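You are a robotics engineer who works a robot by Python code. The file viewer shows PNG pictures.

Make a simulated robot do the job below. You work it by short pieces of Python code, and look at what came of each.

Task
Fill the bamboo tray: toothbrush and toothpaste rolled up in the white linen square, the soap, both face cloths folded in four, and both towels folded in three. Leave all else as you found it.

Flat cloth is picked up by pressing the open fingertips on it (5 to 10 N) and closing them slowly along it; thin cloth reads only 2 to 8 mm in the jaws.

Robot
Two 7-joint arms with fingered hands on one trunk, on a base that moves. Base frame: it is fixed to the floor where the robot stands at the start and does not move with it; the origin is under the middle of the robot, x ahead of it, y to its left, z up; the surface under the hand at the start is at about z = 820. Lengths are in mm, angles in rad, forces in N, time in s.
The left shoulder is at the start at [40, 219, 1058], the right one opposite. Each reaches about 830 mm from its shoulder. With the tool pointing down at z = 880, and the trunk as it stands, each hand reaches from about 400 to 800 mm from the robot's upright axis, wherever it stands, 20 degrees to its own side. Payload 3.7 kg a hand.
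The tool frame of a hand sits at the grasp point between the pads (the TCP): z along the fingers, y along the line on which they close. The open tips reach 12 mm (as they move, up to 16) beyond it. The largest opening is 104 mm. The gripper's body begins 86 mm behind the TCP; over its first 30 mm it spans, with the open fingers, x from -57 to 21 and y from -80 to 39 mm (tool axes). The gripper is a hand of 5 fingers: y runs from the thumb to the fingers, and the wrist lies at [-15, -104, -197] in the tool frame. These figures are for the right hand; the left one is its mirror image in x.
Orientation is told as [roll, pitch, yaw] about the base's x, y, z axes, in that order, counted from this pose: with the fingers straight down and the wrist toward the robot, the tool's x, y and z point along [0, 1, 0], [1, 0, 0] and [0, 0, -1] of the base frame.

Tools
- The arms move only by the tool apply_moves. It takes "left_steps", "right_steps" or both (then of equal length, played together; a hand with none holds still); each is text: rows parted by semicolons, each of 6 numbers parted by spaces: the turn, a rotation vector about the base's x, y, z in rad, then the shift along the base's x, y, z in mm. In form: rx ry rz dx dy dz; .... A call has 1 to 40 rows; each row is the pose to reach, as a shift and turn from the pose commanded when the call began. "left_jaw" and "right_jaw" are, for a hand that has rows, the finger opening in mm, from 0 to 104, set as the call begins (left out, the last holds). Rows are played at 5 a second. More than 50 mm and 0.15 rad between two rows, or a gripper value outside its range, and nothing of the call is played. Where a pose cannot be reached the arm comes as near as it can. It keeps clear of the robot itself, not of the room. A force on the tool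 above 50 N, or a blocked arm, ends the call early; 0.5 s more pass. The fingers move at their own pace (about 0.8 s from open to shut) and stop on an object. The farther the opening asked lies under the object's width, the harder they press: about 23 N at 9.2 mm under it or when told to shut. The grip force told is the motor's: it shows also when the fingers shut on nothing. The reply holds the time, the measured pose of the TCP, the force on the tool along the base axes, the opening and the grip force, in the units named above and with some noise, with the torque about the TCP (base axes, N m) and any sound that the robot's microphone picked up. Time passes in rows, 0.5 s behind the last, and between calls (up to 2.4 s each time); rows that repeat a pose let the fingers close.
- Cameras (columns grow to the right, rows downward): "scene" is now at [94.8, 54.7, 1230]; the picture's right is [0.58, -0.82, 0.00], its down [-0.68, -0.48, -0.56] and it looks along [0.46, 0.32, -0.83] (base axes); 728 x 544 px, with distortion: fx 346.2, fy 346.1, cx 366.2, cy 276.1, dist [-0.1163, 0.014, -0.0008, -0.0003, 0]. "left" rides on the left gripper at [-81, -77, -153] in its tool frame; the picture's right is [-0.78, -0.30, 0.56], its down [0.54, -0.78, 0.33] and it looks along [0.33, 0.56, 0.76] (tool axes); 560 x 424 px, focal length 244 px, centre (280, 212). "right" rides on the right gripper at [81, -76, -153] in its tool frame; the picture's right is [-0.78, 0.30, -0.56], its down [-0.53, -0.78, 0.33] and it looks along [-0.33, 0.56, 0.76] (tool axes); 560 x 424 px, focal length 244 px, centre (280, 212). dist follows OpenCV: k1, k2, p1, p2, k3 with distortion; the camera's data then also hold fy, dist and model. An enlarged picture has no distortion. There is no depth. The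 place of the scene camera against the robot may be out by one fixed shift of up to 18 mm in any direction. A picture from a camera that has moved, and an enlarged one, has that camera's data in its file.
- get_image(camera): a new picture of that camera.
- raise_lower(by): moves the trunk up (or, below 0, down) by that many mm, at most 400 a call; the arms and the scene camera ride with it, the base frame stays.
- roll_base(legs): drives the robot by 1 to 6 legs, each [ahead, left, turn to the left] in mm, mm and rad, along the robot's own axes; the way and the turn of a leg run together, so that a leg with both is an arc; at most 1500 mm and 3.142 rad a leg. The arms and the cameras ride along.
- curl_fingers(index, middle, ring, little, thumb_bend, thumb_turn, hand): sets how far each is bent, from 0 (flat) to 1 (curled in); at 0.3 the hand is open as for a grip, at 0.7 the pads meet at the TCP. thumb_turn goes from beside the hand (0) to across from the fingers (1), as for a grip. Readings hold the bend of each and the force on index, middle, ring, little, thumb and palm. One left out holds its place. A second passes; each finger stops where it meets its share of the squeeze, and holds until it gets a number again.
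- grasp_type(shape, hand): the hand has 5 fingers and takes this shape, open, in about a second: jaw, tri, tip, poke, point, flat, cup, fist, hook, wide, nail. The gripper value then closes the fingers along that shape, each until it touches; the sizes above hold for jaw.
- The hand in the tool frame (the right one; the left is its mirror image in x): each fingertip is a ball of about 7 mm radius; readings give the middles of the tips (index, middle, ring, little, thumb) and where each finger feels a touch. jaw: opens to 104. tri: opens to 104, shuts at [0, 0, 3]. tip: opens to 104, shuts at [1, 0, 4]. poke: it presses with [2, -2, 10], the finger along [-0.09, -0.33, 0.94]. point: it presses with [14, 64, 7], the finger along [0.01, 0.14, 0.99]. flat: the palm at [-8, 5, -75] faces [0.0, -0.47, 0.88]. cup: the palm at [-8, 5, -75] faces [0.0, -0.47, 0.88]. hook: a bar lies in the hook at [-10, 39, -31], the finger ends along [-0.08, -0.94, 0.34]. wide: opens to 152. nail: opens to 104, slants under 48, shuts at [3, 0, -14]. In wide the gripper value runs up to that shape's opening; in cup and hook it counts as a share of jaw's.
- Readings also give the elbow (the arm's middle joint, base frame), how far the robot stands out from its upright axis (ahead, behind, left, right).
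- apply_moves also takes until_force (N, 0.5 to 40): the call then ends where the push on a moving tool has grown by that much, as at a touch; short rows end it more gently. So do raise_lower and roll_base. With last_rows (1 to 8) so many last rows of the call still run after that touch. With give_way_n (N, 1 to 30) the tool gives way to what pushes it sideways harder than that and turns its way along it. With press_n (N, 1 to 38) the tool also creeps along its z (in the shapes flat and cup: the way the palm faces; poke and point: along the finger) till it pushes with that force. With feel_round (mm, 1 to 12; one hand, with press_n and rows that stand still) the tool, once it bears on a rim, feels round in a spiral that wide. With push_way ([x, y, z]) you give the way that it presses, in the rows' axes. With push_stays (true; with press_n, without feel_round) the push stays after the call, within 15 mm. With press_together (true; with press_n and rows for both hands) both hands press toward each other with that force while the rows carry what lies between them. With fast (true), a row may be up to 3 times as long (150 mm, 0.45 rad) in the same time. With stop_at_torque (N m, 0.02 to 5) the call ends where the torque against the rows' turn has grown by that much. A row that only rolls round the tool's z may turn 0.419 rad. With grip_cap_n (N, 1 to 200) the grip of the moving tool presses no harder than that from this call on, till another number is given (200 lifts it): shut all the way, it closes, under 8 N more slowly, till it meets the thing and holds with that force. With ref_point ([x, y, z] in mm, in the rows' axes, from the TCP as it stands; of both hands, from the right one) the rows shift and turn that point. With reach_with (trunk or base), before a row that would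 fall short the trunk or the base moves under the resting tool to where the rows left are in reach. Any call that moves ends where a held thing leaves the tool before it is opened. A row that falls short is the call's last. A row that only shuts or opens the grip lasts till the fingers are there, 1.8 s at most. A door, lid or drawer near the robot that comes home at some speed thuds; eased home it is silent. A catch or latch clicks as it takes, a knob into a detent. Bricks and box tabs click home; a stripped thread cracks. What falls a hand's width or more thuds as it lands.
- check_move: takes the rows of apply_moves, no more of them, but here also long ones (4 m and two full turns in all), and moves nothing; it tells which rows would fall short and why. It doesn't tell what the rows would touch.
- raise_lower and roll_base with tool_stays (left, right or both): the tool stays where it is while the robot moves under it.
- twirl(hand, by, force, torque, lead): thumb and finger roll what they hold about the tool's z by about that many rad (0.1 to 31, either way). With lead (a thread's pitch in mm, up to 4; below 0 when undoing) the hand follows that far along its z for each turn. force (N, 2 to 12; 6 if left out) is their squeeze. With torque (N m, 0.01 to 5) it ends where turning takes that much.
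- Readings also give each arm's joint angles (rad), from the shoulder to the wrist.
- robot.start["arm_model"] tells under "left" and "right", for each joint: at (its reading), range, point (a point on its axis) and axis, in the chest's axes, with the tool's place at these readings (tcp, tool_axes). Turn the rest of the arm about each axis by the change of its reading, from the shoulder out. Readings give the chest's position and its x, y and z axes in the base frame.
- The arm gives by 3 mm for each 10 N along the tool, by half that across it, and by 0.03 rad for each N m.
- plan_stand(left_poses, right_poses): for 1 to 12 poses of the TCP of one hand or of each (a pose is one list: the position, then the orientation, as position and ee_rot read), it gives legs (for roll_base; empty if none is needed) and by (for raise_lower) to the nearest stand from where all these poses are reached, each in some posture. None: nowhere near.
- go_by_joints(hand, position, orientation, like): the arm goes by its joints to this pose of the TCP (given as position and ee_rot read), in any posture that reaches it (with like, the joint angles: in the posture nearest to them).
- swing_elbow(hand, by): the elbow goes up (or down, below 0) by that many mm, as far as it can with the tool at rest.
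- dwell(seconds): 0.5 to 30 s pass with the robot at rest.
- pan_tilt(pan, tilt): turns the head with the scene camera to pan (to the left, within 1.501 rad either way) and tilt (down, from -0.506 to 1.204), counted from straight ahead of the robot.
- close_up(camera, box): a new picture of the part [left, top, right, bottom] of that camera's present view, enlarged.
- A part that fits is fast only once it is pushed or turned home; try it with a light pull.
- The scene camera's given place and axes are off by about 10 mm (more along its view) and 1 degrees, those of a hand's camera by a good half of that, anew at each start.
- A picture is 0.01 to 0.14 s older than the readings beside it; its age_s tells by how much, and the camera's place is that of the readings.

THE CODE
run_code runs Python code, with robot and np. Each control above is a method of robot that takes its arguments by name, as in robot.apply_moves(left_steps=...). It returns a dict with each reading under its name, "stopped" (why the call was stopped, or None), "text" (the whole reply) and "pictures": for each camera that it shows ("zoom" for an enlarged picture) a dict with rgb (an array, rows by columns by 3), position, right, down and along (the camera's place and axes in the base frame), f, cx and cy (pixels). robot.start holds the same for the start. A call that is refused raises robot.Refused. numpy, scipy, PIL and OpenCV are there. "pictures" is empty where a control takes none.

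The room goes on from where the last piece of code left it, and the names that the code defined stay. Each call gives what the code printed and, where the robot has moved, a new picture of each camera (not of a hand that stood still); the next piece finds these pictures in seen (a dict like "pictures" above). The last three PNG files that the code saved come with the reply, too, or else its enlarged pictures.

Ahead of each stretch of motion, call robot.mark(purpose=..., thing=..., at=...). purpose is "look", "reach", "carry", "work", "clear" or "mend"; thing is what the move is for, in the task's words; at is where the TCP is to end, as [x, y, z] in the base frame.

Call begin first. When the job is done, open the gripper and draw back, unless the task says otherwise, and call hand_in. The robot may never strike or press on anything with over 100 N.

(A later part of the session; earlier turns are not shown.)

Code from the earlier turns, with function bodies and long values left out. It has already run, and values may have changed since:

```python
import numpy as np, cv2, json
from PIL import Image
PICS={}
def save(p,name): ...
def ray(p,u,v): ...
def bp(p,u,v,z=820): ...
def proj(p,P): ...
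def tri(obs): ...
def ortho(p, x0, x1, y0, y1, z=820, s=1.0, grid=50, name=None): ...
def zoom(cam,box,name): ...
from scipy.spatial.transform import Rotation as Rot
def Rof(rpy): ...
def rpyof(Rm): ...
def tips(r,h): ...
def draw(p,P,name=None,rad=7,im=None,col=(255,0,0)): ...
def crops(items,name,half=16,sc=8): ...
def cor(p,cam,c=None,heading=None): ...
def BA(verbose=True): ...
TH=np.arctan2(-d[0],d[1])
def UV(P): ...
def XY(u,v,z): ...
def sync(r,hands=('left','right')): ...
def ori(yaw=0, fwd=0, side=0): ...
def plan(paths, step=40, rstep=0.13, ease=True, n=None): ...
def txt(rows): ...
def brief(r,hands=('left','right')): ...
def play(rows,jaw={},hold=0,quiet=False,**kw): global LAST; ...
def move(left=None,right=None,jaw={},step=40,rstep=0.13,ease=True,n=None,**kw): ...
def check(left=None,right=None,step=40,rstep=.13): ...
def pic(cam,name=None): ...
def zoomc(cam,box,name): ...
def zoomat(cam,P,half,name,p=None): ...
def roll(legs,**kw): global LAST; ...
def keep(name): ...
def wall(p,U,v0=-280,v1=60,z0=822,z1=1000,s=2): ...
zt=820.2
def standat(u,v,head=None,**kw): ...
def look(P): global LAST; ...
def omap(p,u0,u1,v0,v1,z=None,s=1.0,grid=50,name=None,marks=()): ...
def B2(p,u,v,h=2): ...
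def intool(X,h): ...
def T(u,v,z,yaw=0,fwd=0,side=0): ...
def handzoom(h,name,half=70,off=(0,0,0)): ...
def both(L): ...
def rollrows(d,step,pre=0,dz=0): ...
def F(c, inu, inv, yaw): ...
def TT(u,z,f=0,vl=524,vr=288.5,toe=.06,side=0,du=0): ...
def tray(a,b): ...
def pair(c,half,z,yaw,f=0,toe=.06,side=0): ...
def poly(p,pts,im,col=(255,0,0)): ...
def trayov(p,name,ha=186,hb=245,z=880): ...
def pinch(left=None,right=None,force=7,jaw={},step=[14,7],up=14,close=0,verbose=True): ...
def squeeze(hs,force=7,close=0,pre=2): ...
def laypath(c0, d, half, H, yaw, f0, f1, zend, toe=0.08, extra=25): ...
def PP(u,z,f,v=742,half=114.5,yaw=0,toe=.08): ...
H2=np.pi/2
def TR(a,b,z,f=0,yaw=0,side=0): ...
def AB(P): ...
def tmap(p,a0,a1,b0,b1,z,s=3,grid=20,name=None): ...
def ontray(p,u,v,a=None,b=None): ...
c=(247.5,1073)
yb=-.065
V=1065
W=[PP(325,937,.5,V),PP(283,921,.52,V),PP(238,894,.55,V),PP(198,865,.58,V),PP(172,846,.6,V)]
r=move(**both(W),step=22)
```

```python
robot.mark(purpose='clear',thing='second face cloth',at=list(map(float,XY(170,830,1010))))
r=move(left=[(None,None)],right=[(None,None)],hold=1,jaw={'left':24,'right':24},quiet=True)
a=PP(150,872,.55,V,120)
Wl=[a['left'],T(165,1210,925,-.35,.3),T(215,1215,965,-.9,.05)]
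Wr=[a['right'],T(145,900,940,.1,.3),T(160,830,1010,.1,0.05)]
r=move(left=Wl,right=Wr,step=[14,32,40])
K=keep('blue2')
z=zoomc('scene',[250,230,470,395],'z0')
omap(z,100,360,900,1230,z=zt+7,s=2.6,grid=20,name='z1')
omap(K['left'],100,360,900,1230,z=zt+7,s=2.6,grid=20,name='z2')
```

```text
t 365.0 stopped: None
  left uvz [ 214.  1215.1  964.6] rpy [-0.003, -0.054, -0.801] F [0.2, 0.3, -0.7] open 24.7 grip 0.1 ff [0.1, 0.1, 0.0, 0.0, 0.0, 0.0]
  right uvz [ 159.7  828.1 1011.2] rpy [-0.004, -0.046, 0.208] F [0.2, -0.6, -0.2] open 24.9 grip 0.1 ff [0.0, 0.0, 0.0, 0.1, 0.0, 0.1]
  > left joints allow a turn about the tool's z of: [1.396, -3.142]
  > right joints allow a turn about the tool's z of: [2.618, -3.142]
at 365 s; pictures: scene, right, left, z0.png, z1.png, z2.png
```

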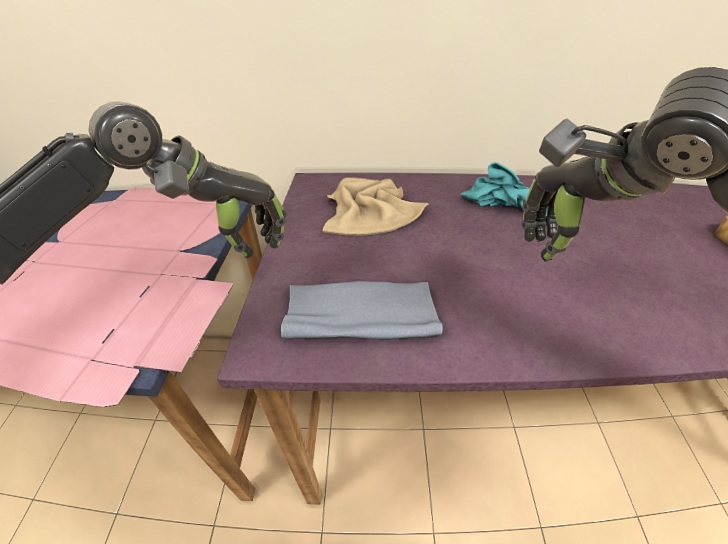

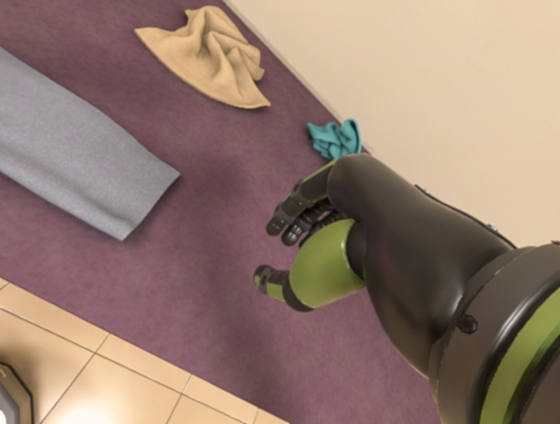

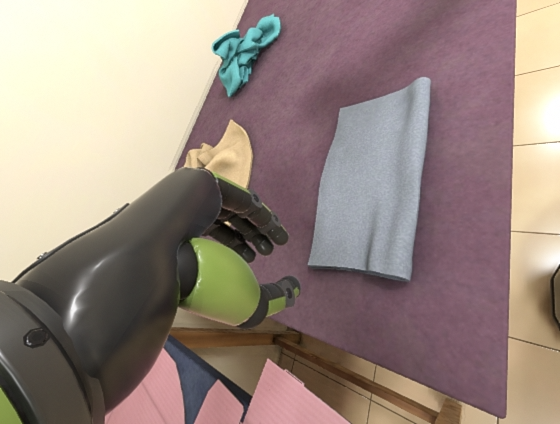

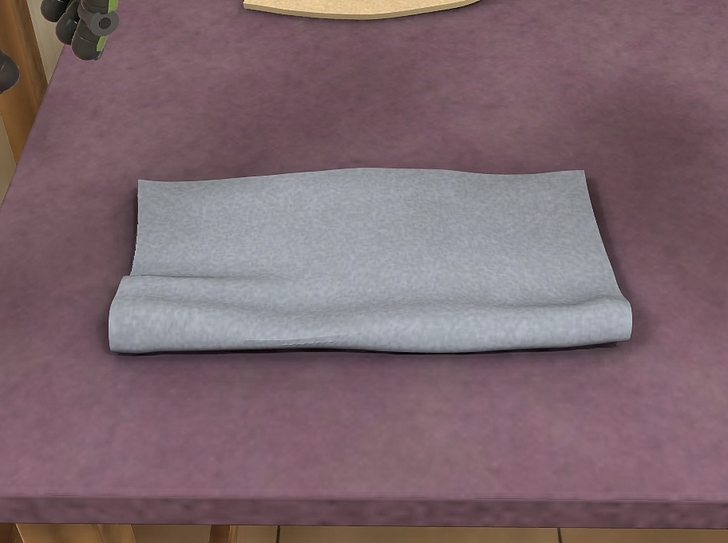

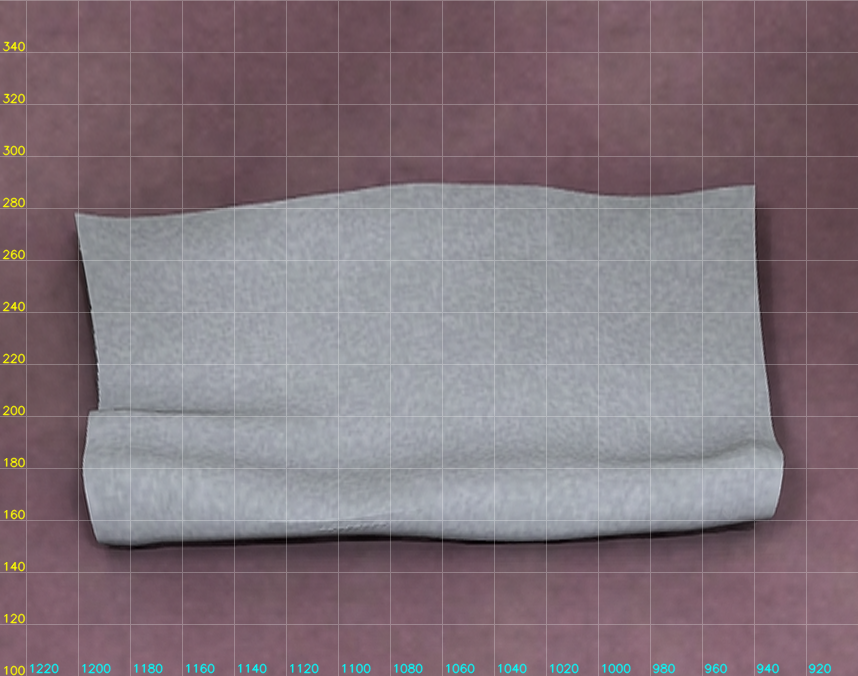

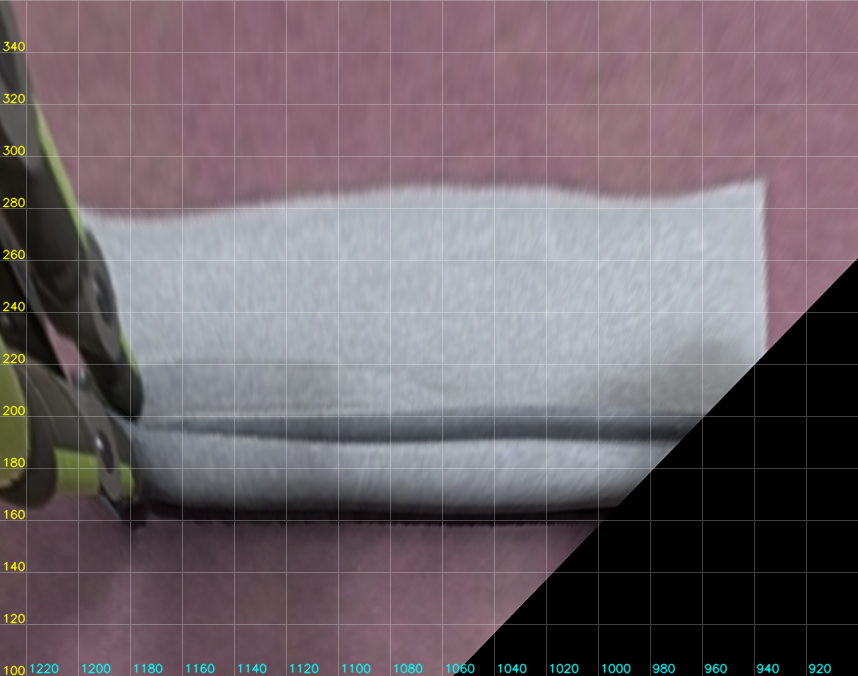

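```python
K=keep('blue3')
zoomc('left',[290,210,430,316],'z1')
zoomc('right',[80,150,220,256],'z2')
omap(K['left'],100,360,900,1230,z=zt+7,s=2.6,grid=20,name='z3')
```

```text
at 365 s; pictures: z1.png, z2.png, z3.png
```

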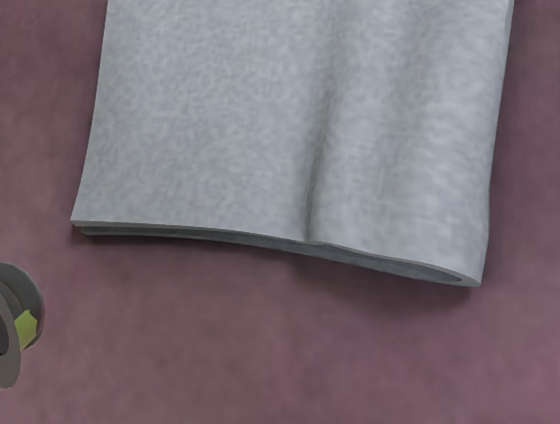

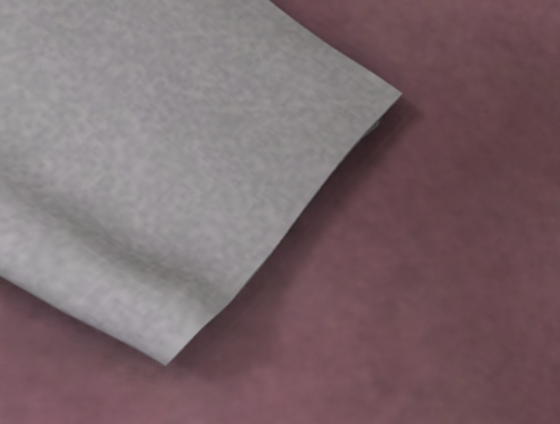

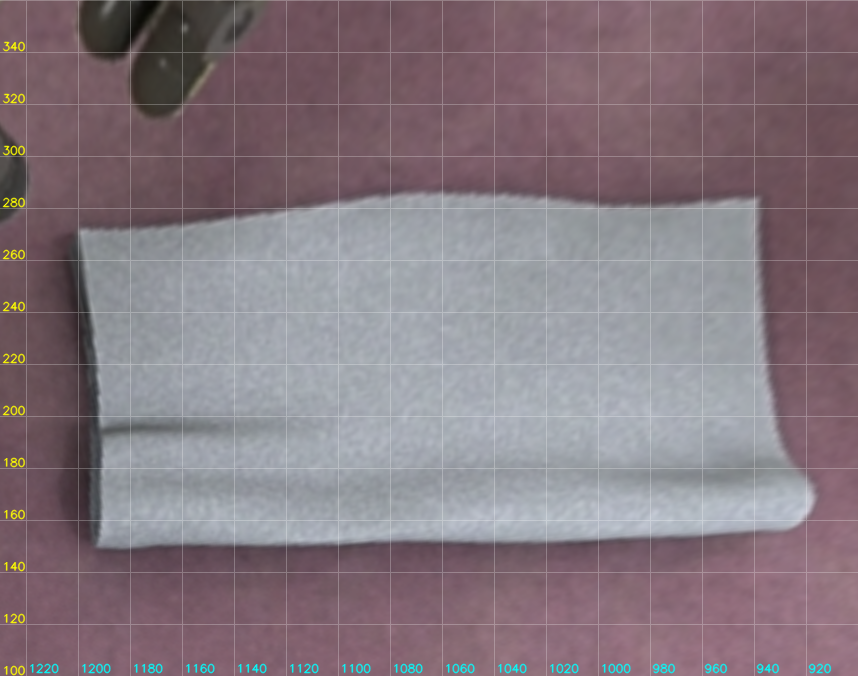

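```python
yl=.04-H2
check(left=[T(217,1100,915,yl+.15),T(216,1066,862,yl),T(216,1066,838,yl)])
robot.mark(purpose='reach',thing='second face cloth',at=list(map(float,XY(216,1066,839))))
r=robot.grasp_type(shape='tri',hand='left');LAST=r
print(r['left_fingertips'],r['left_bend'])
r=move(left=[T(217,1095,920,yl+.12),T(216,1066,862,yl)],jaw={'left':60},step=[35,22])
print(r['left_fingertips']);print(np.array([UV(t) for t in tips(r,'left')]))
```

```text
7 rows: every row is in reach
left fingertips at the last pose, as now bent (base frame): [[104.0, 1064.0, 834.0], [121.0, 1066.0, 834.0], [137.0, 1067.0, 838.0], [153.0, 1067.0, 850.0], [104.0, 1103.0, 835.0]]
[[-8.7, 57.4, 3.5], [9.6, 57.8, 3.7], [24.7, -6.7, -52.0], [37.1, -9.2, -57.5], [0.0, -59.1, 1.7]] [0.31, 0.31, 0.93, 0.94, 0.35, 0.98]
t 368.8 stopped: None
  left uvz [ 216.3 1067.2  860.7] rpy [-0.008, 0.001, -1.433] F [0.3, 0.8, 0.1] open 60.9 grip 0.0 ff [0.0, 0.0, 0.0, 0.0, 0.0, 0.1]
  > left joints allow a turn about the tool's z of: [0.873, -3.316]
[[-7.6, 36.4, 4.0], [8.5, 37.2, 3.4], [24.8, -7.0, -55.3], [37.6, -8.3, -61.9], [0.4, -37.9, 2.7]]
[[ 210.  1030.6  856.7]
 [ 226.2 1030.4  857.2]
 [ 241.3 1075.1  915.8]
 [ 254.1 1076.9  922.3]
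 [ 215.3 1105.1  858. ]]
at 369 s; pictures: scene, left
```

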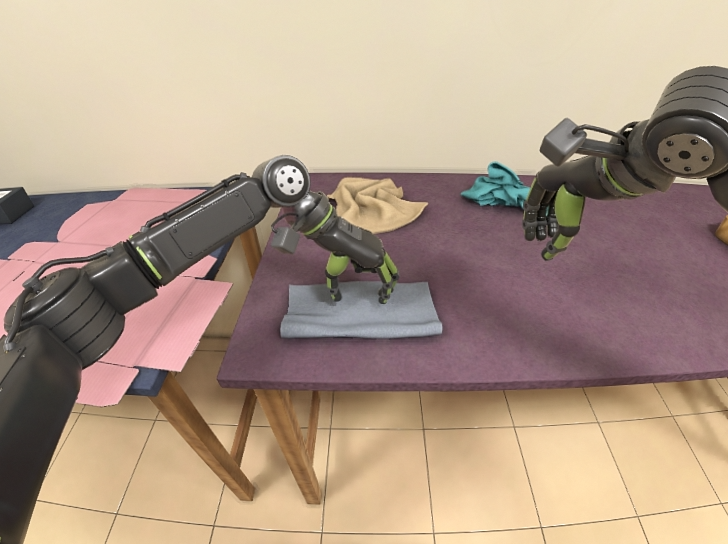

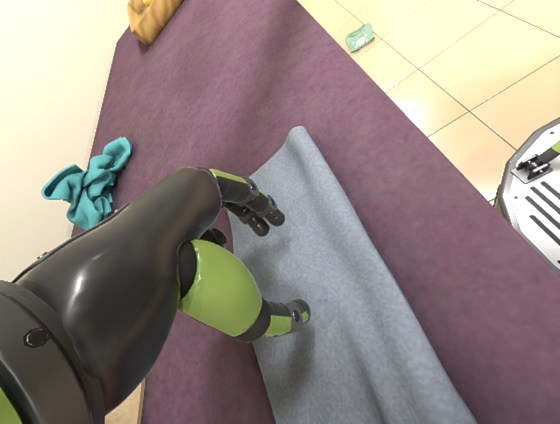

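```python
K=keep('blue4')
z=zoomc('left',[320,8,400,68],'z1')
print(UV(bp(K['left'],360,38,z=10)))
ims=[PICS[k]['rgb'] for k in ('s_scene','p1','p2')]
Image.fromarray(np.vstack(ims)).save('z2.png')
```

```text
[-258.5 -327.9   10. ]
at 369 s; pictures: z1.png, z2.png
```

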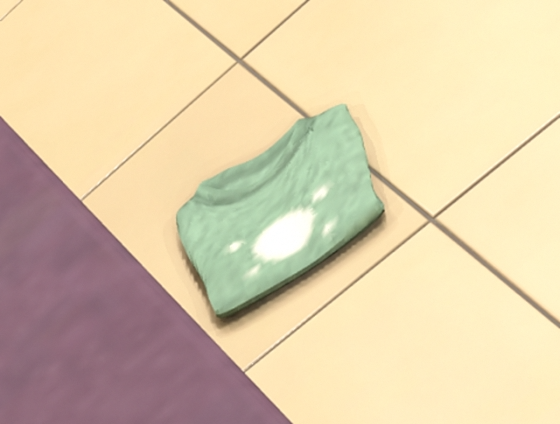

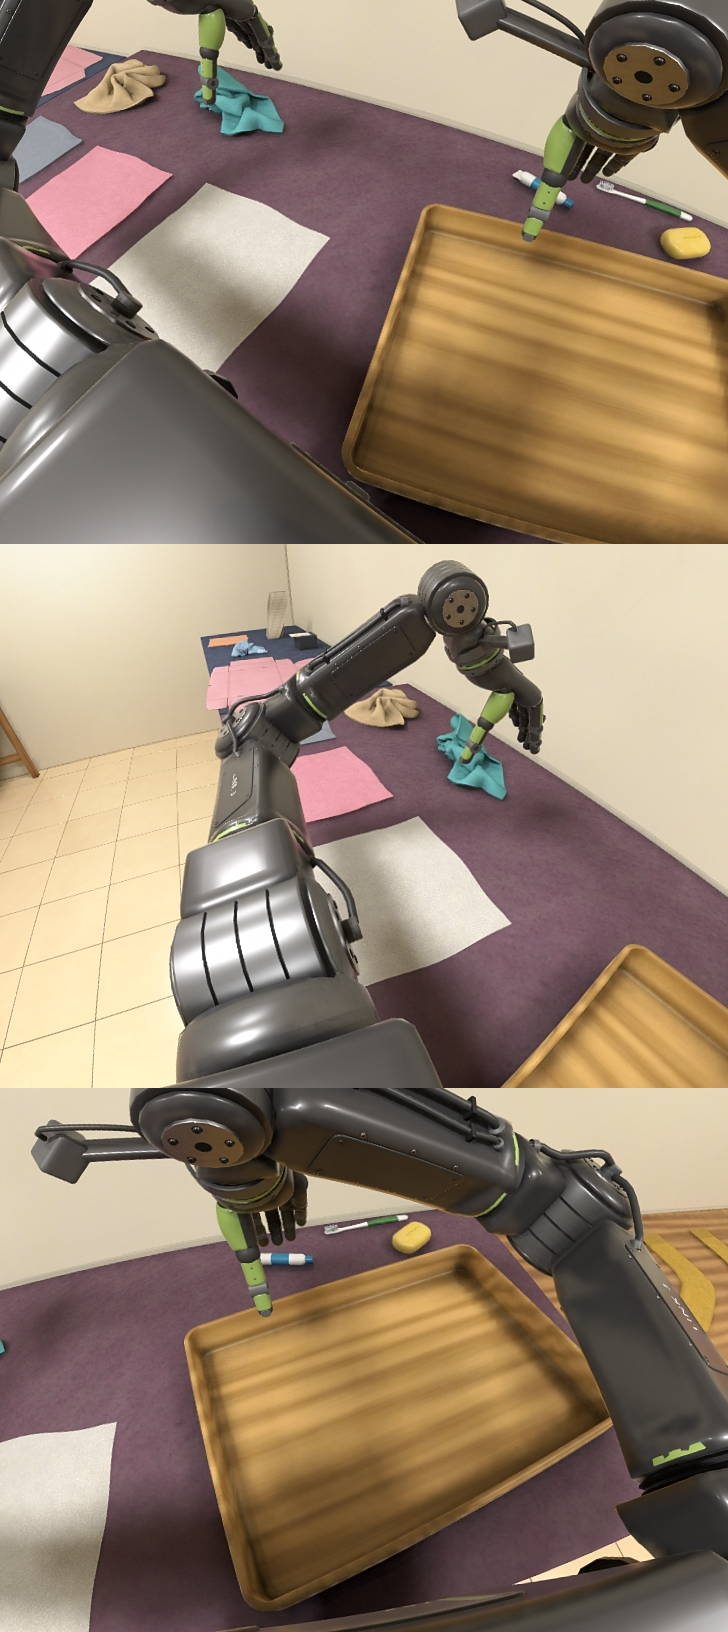

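```python
G=bp(K['left'],360,38,z=10);print(G)
out=[]
for k,p in PICS.items():
    cam=k.split('_')[-1] if '_' in k else None
    if cam not in('scene','left','right'): continue
    q=cor(p,cam);d=G-q['position']
    if d@q['along']<=0: continue
    u,v=proj(q,G)[0];H,W=q['rgb'].shape[:2]
    if -40<u<W+40 and -40<v<H+40:
        im=np.ascontiguousarray(q['rgb'].copy());cv2.circle(im,(int(u),int(v)),22,(255,0,0),1);cv2.putText(im,k,(5,20),0,.7,(255,0,0),2)
        out.append(cv2.resize(im,(420,318)));print(k,u,v,UV(q['position']))
while len(out)%3: out.append(np.zeros_like(out[0]))
Image.fromarray(np.vstack([np.hstack(out[i:i+3]) for i in range(0,len(out),3)])).save('z1.png')
```

```text
[-224.2 -352.2   10. ]
j_right 248.59827435788029 352.65397778924205 [ 246.2  344.  1068. ]
k_right 99.67417665509896 349.90696699184025 [ 214.7 -151.9 1123.9]
k_left 535.6996290672233 321.37459391984737 [ 201.4  -69.8 1119.2]
l_right 88.53360486372733 354.7558647058089 [ 235.5 -165.7 1112.3]
l_left 547.2200206896564 324.1477506246415 [ 214.3  -50.7 1107.8]
n_right 95.46974303944918 345.8659862568355 [ 288.8 -185.9 1129.6]
blue4_left 359.99999999999994 37.99999999999994 [ 133.8 1138.9 1014.5]
at 369 s; pictures: z1.png
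```

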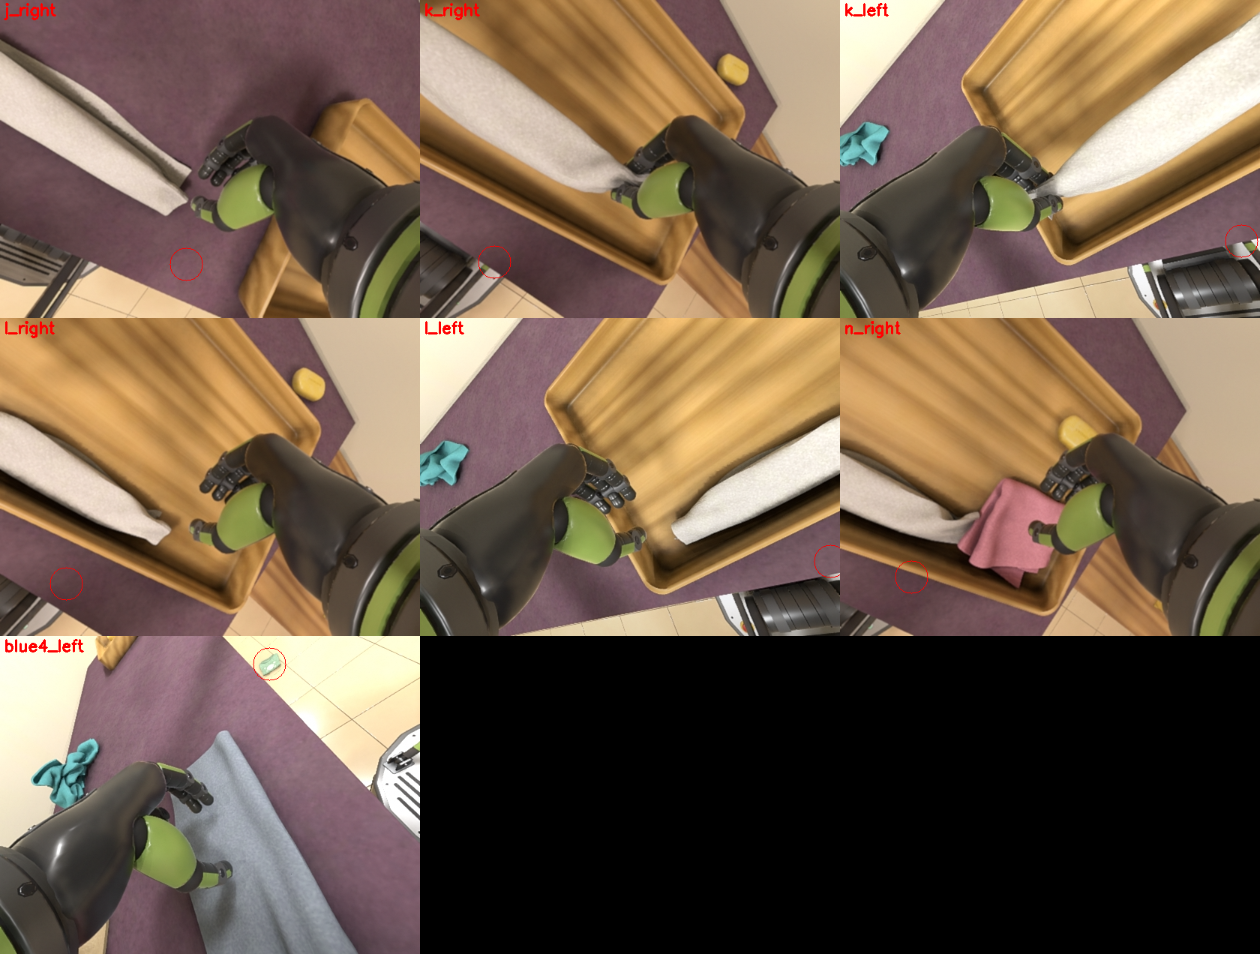

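```python
robot.mark(purpose='work',thing='second face cloth',at=list(map(float,XY(216,1066,839))))
r=move(left=[T(216,1064.7,848,yl),T(216,1064.7,839,yl)],step=[12,7],quiet=True)
r=squeeze(['left'],8)
r=move(left=[T(216,1065,880,yl)],step=14)
sync(r,['left'])
handzoom('left','z1',110,(0,0,-10));zoomc('scene',[250,230,470,395],'z2')
```

```text
{'left': (array([ 216.8, 1064.8,  836.7]), 5.7)}
t 374.1 stopped: None
  left uvz [ 216.8 1067.7  835.5] rpy [-0.004, 0.001, -1.433] F [-0.8, 2.2, 7.0] open 3.0 grip 23.2 ff [0.0, 0.0, 0.0, 0.1, 0.1, 0.0]
  > left joints allow a turn about the tool's z of: [0.698, -3.316]
[-7.2, -2.8, 1.2] [8.7, -1.2, 2.4] [0.1, -23.5, 3.1]
t 375.5 stopped: None
  left uvz [ 215.3 1063.5  879.5] rpy [0.002, 0.003, -1.433] F [-0.7, 0.1, -0.7] open 0.0 grip 22.9 ff [0.0, 0.1, 0.1, 0.0, 0.0, 0.1]
  > left joints allow a turn about the tool's z of: [0.698, -3.316]
at 376 s; pictures: scene, left, z1.png, z2.png
```

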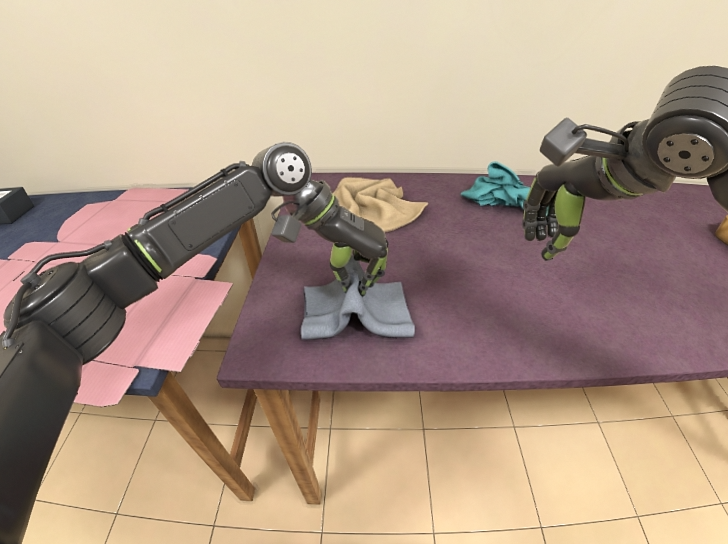

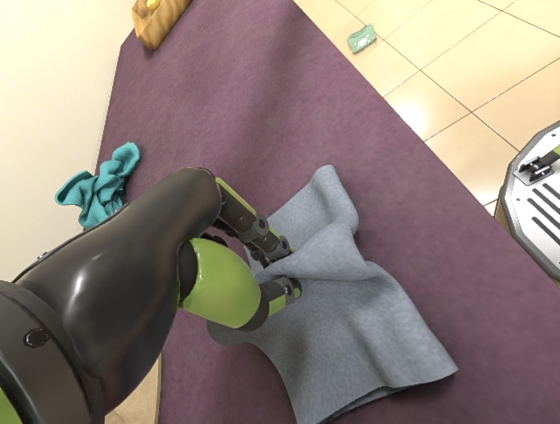

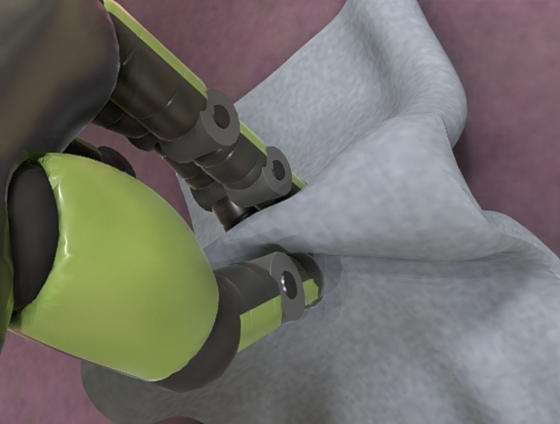

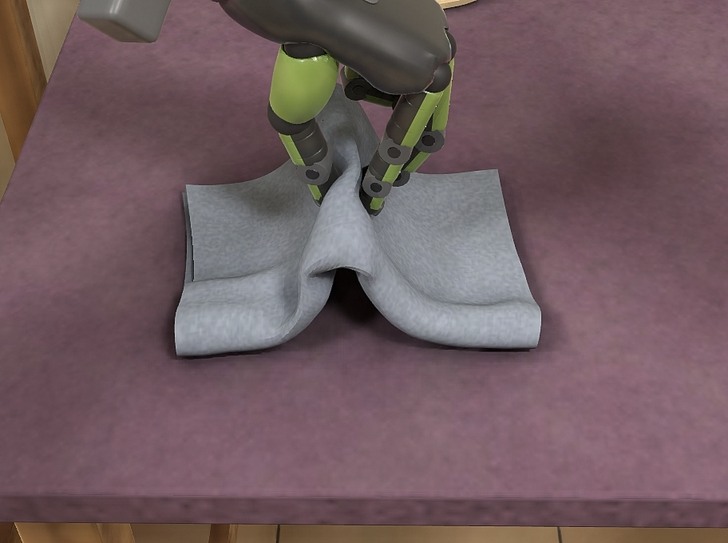

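```python
def rel(pose,stand):
    # the pose now that becomes `pose` after driving to stand=(u,v,heading rel. to table)
    x,y,h=LAST['robot x, y, heading'];S=XY(stand[0],stand[1],0);Q=Rot.from_euler('z',h-(TH+stand[2])).as_matrix()
    return (Q@(pose[0]-S)+[x,y,0],Q@pose[1])
ST=(-110,65,-.4)
cl=rel(TR(5,-205,1050,.5,-H2),ST);cr=rel(T(70,-440,1020,-.4-.1,0),ST)
print(UV(cl[0]),UV(cr[0]))
Wl=[T(216,1064,965,yl,0.03),cl];Wr=[T(130,770,1015,0,0),cr]
check(left=Wl,right=Wr)
ab=[(-200,985,.5),(-185,945,.55),(-140,900,.6),(-100,858,.62)]
check(left=Wl+[rel(TR(5,b,z,f,-H2),ST) for b,z,f in ab])
```

```text
[ 287.2  890.5 1050. ] [  42.1  665.4 1020. ]
12 rows: every row is in reach
left fingertips at the last pose, as now bent (base frame): [[191.0, 910.0, 1047.0], [203.0, 920.0, 1047.0], [193.0, 958.0, 1106.0], [199.0, 969.0, 1109.0], [185.0, 928.0, 1037.0]]
right fingertips at the last pose, as now bent (base frame): [[-6.0, 671.0, 1017.0], [-6.0, 654.0, 1017.0], [-5.0, 638.0, 1021.0], [-3.0, 623.0, 1033.0], [-45.0, 665.0, 1018.0]]
19 rows: every row is in reach
left fingertips at the last pose, as now bent (base frame): [[124.0, 990.0, 855.0], [136.0, 1000.0, 855.0], [121.0, 1043.0, 909.0], [127.0, 1055.0, 912.0], [118.0, 1007.0, 843.0]]
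at 376 s; pictures: scene
```

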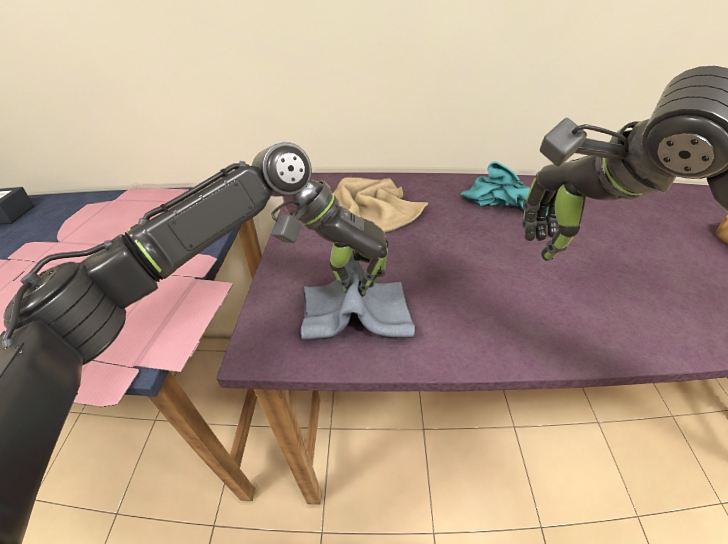

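```python
robot.mark(purpose='carry',thing='second face cloth',at=list(map(float,TR(5,-100,858)[0])))
r=move(left=Wl,right=Wr,step=[22,35])
print(r['left_fingertips'])
handzoom('left','z1',130,(0,0,-50));handzoom('scene' if 0 else 'left','z1',130,(0,0,-50))
zoomat('scene',np.array(r['left_position'])+[0,0,-50],100,'z2')
```

```text
t 379.4 stopped: None
  left uvz [ 286.3  890.8 1050.7] rpy [-0.004, -0.506, -0.872] F [0.4, -0.2, -0.8] open 0.0 grip 23.0 ff [0.0, 0.0, 0.0, 0.1, 0.0, 0.0]
  right uvz [  42.2  662.6 1020. ] rpy [0.0, 0.007, 0.014] F [-0.1, 0.4, 0.1] open 24.9 grip 0.0 ff [0.0, 0.1, 0.0, 0.0, 0.0, 0.1]
  > left joints allow a turn about the tool's z of: [0.698, -1.745]
  > right joints allow a turn about the tool's z of: [0.698, -1.92]
[[-7.8, -0.9, 2.7], [8.2, 1.1, 4.8], [24.6, -4.3, -66.1], [36.2, -7.3, -71.2], [1.5, -19.5, 3.5]]
at 380 s; pictures: scene, right, left, z1.png, z2.png
```

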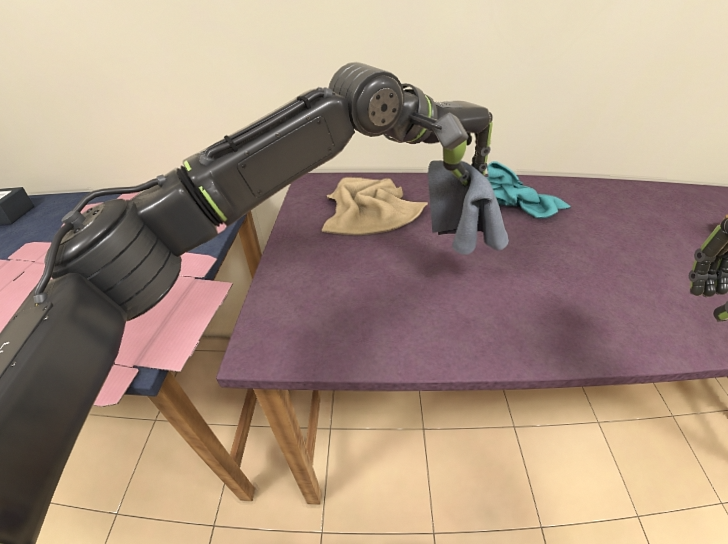

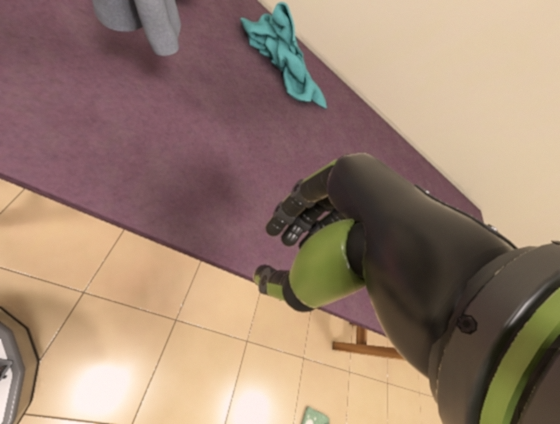

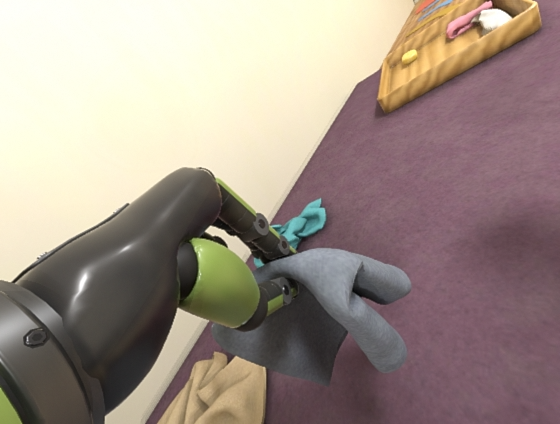

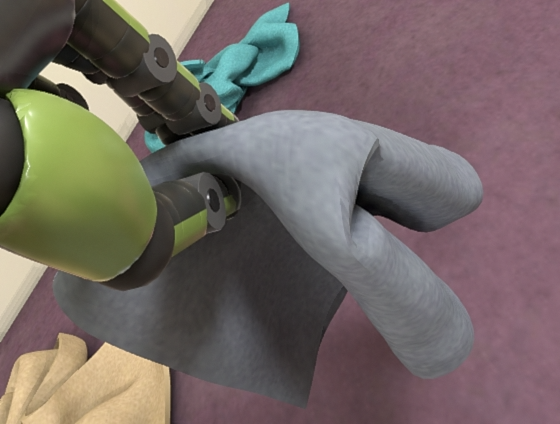

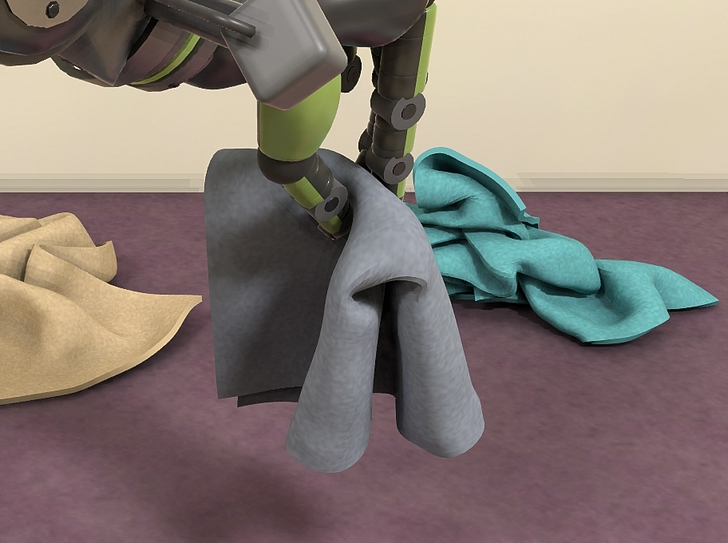

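```python
r=standat(ST[0],ST[1],TH+ST[2])
brief(r);print(AB(np.array(r['left_position'])))
```

```text
base [-121.8, 68.1, -0.303] None
stand uv [-114.3   80. ] -0.40381487169491626
t 385.7 stopped: None
  left uvz [ 383.9 -324.  1049.8] rpy [-0.006, -0.505, -1.286] F [-0.8, -0.1, -0.4] open 0.0 grip 23.2 ff [0.0, 0.0, 0.0, 0.0, 0.0, 0.0]
  right uvz [  69.2 -432.8 1020.8] rpy [0.0, 0.01, -0.401] F [0.6, 0.3, 0.2] open 24.9 grip 0.1 ff [0.0, 0.1, 0.0, 0.1, 0.0, 0.0]
[   5.7 -197.4 1049.8]
at 386 s; pictures: scene, right, left
```

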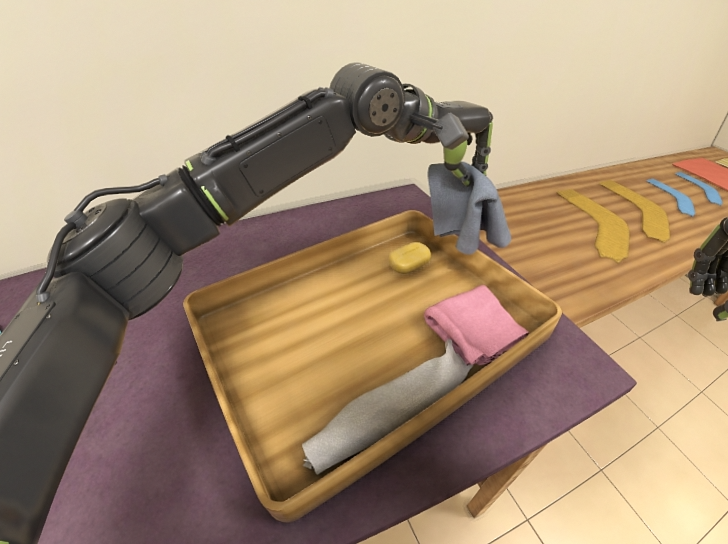

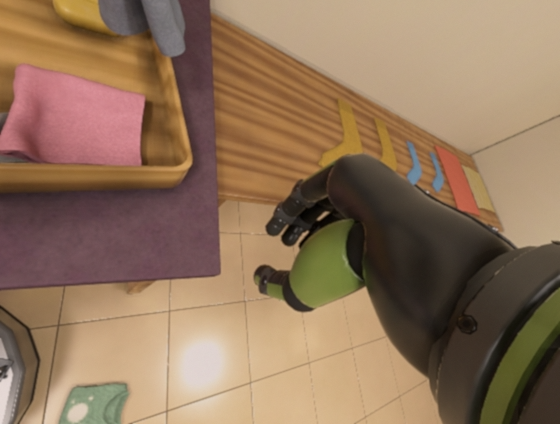

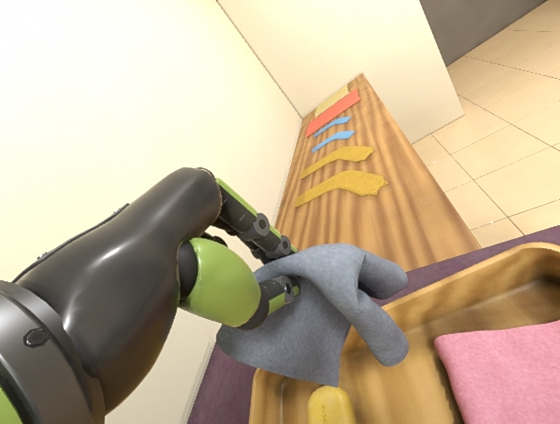

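```python
K=keep('blue5')
zs=zoomat('scene',np.array(LAST['left_position'])+[0,0,-50],80,'z1')
zl=zoomc('left',[200,230,430,404],'z2')
zr=zoomc('right',[50,364,130,424],'z3')
print(UV(bp(K['right'],95,405,z=5)))
```

```text
[-234.8 -333.4    5. ]
at 386 s; pictures: z1.png, z2.png, z3.png
```

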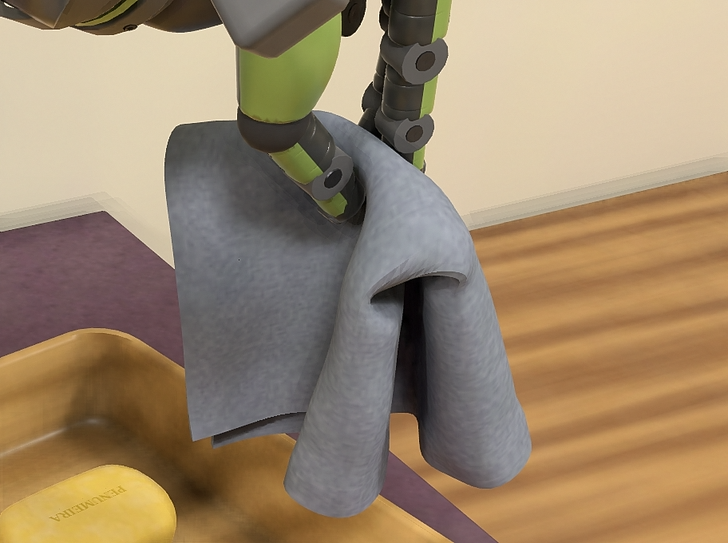

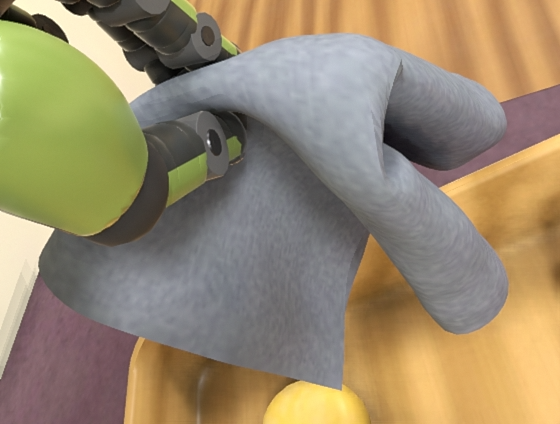

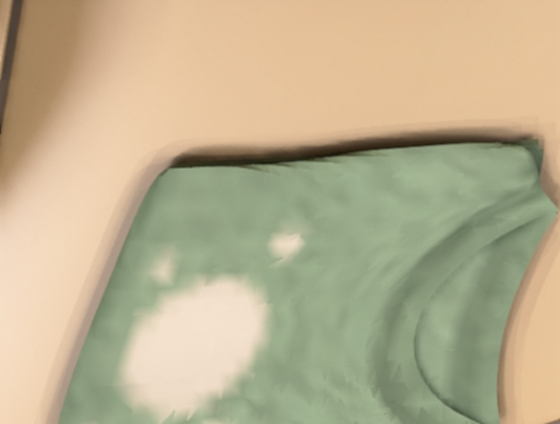

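```python
import inspect
for nm,s,l in [('left leg far corner',(193,441),(342,389)),('left tube end',(335,490),(468,300)),('right tube end',(485,455),(475,128)),('ridge near',(420,272),(388,95)),('ridge far',(168,145),(42,265))]:
    P=tri([(zs,*s),(zl,*l)]);P=P[0] if isinstance(P,tuple) else P
    print(nm,AB(P))
print(AB(np.array(LAST['left_position'])))
tmap(K['scene'],-200,200,-260,40,845,s=2.2,name='z1');tmap(K['right'],-200,200,-260,40,845,s=2.2,name='z2')
```

```text
left leg far corner [  36.3 -159.   929.5]
left tube end [ -20.5 -172.4  934.3]
right tube end [ -48.  -222.   945.8]
ridge near [ -43.9 -164.6 1037.2]
ridge far [  85.1 -173.1 1031.6]
[   5.7 -197.4 1049.8]
at 386 s; pictures: z1.png, z2.png
```

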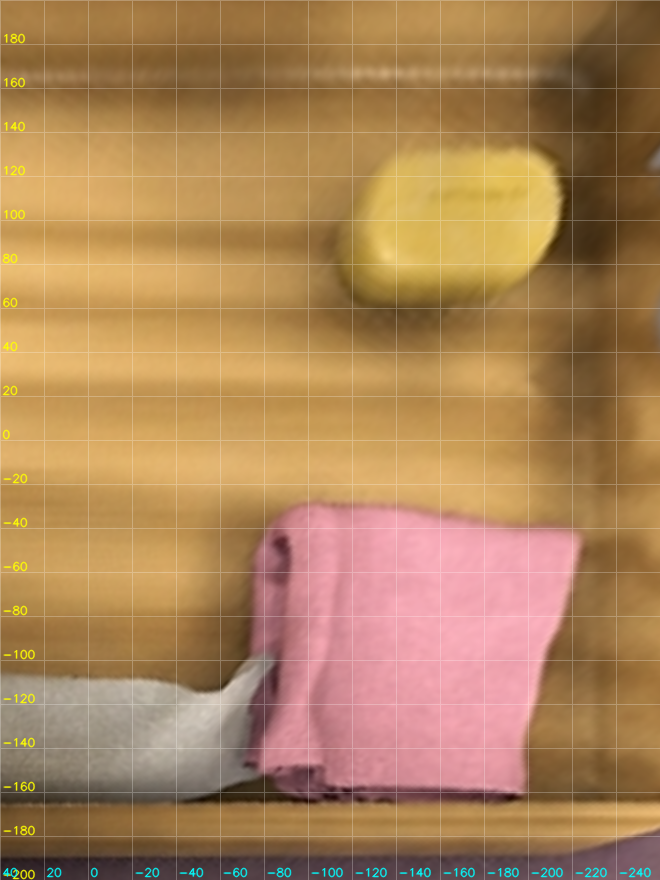

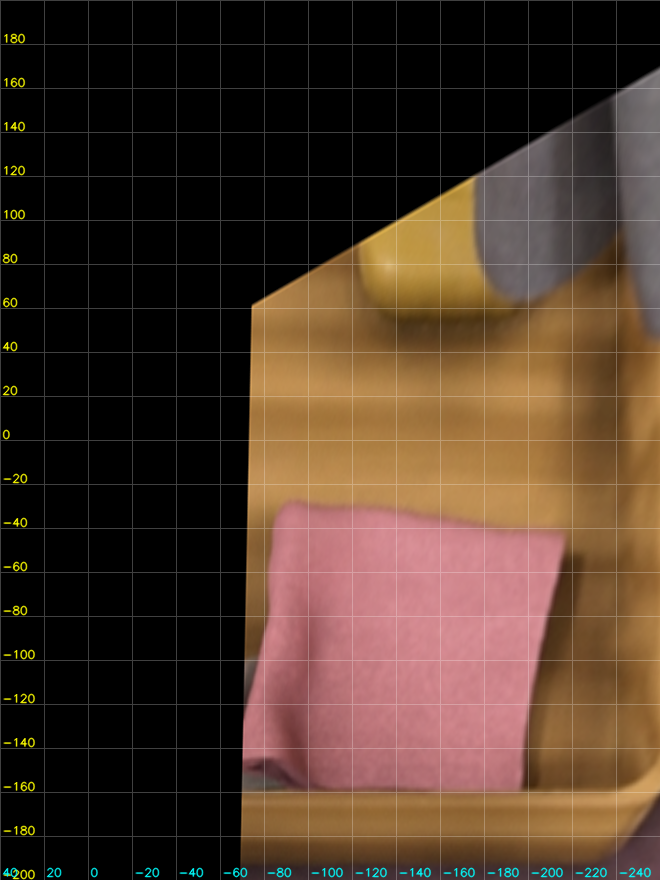

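```python
A=2
W1=[TR(A,-270,1025,.5,-H2),TR(A,-298,985,.5,-H2)]
W2=[TR(A,-260,962,.55,-H2),TR(A,-205,940,.6,-H2),TR(A,-165,915,.62,-H2)]
W3=[TR(A,-125,888,.62,-H2),TR(A,-100,864,.62,-H2)]
check(left=W1+W2+W3)
```

```text
10 rows: left hand would fall short: row 4 (row 4: joint 2 at its end (1 is at the shoulder); short by 11.0 mm and 0.0 rad; another posture of the arm reaches the last pose; with reach_with the robot looks for a place from which the rows are in reach)
left fingertips at the last pose, as now bent (base frame): [[376.0, -194.0, 861.0], [393.0, -192.0, 861.0], [397.0, -144.0, 915.0], [407.0, -136.0, 918.0], [380.0, -177.0, 850.0]]
at 386 s; pictures: scene
```

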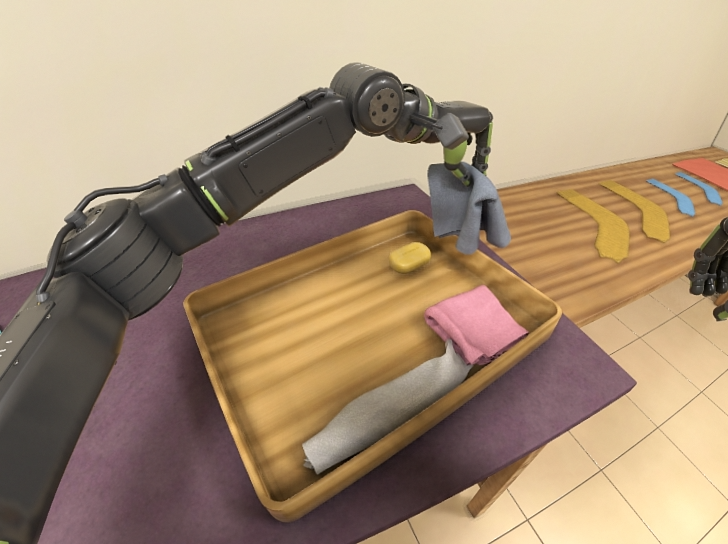

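```python
for f in(.62,.7):
    W1=[TR(A,-265,1025,f-.05,-H2),TR(A,-288,985,f,-H2)]
    W2=[TR(A,-255,960,f,-H2),TR(A,-205,938,f,-H2),TR(A,-165,915,.66,-H2)]
    check(left=W1+W2+W3)
```

```text
10 rows: every row is in reach
left fingertips at the last pose, as now bent (base frame): [[376.0, -194.0, 861.0], [393.0, -192.0, 861.0], [397.0, -144.0, 915.0], [407.0, -136.0, 918.0], [380.0, -177.0, 850.0]]
10 rows: every row is in reach
left fingertips at the last pose, as now bent (base frame): [[376.0, -194.0, 861.0], [393.0, -192.0, 861.0], [397.0, -144.0, 915.0], [407.0, -136.0, 918.0], [380.0, -177.0, 850.0]]
at 386 s; pictures: scene
```

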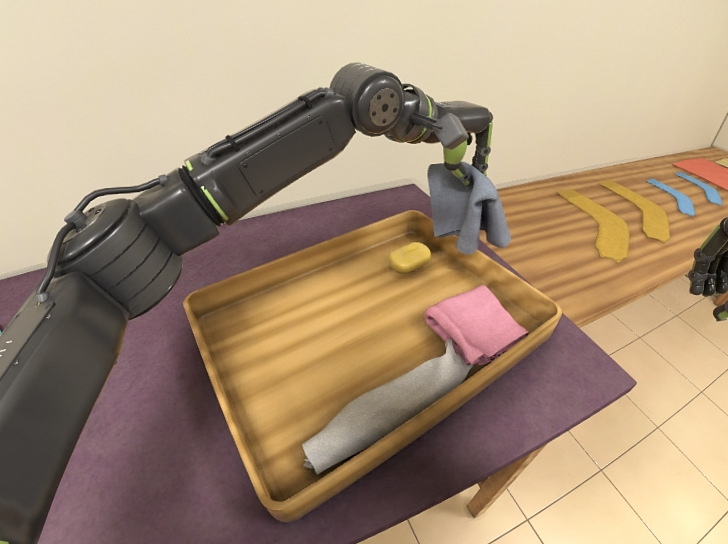

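```python
f=.68
W1=[TR(A,-268,1025,f-.05,-H2),TR(A,-290,982,f,-H2)]
W2=[TR(A,-255,958,f,-H2),TR(A,-205,938,f,-H2),TR(A,-175,920,.66,-H2)]
r=move(left=W1+W2,step=[30,22,20,20,20])
zoomat('scene',np.array(r['left_position'])+[0,-30,-30],100,'z1');handzoom('left','z2',130,(0,-20,-30))
```

```text
t 389.2 stopped: None
  left uvz [ 377.3 -303.4  919.4] rpy [-0.003, -0.666, -1.279] F [0.2, -0.2, 0.2] open 0.0 grip 22.9 ff [0.0, 0.0, 0.0, 0.0, 0.0, 0.1]
  > left joints allow a turn about the tool's z of: [0.0, -1.745]
at 390 s; pictures: scene, left, z1.png, z2.png
```

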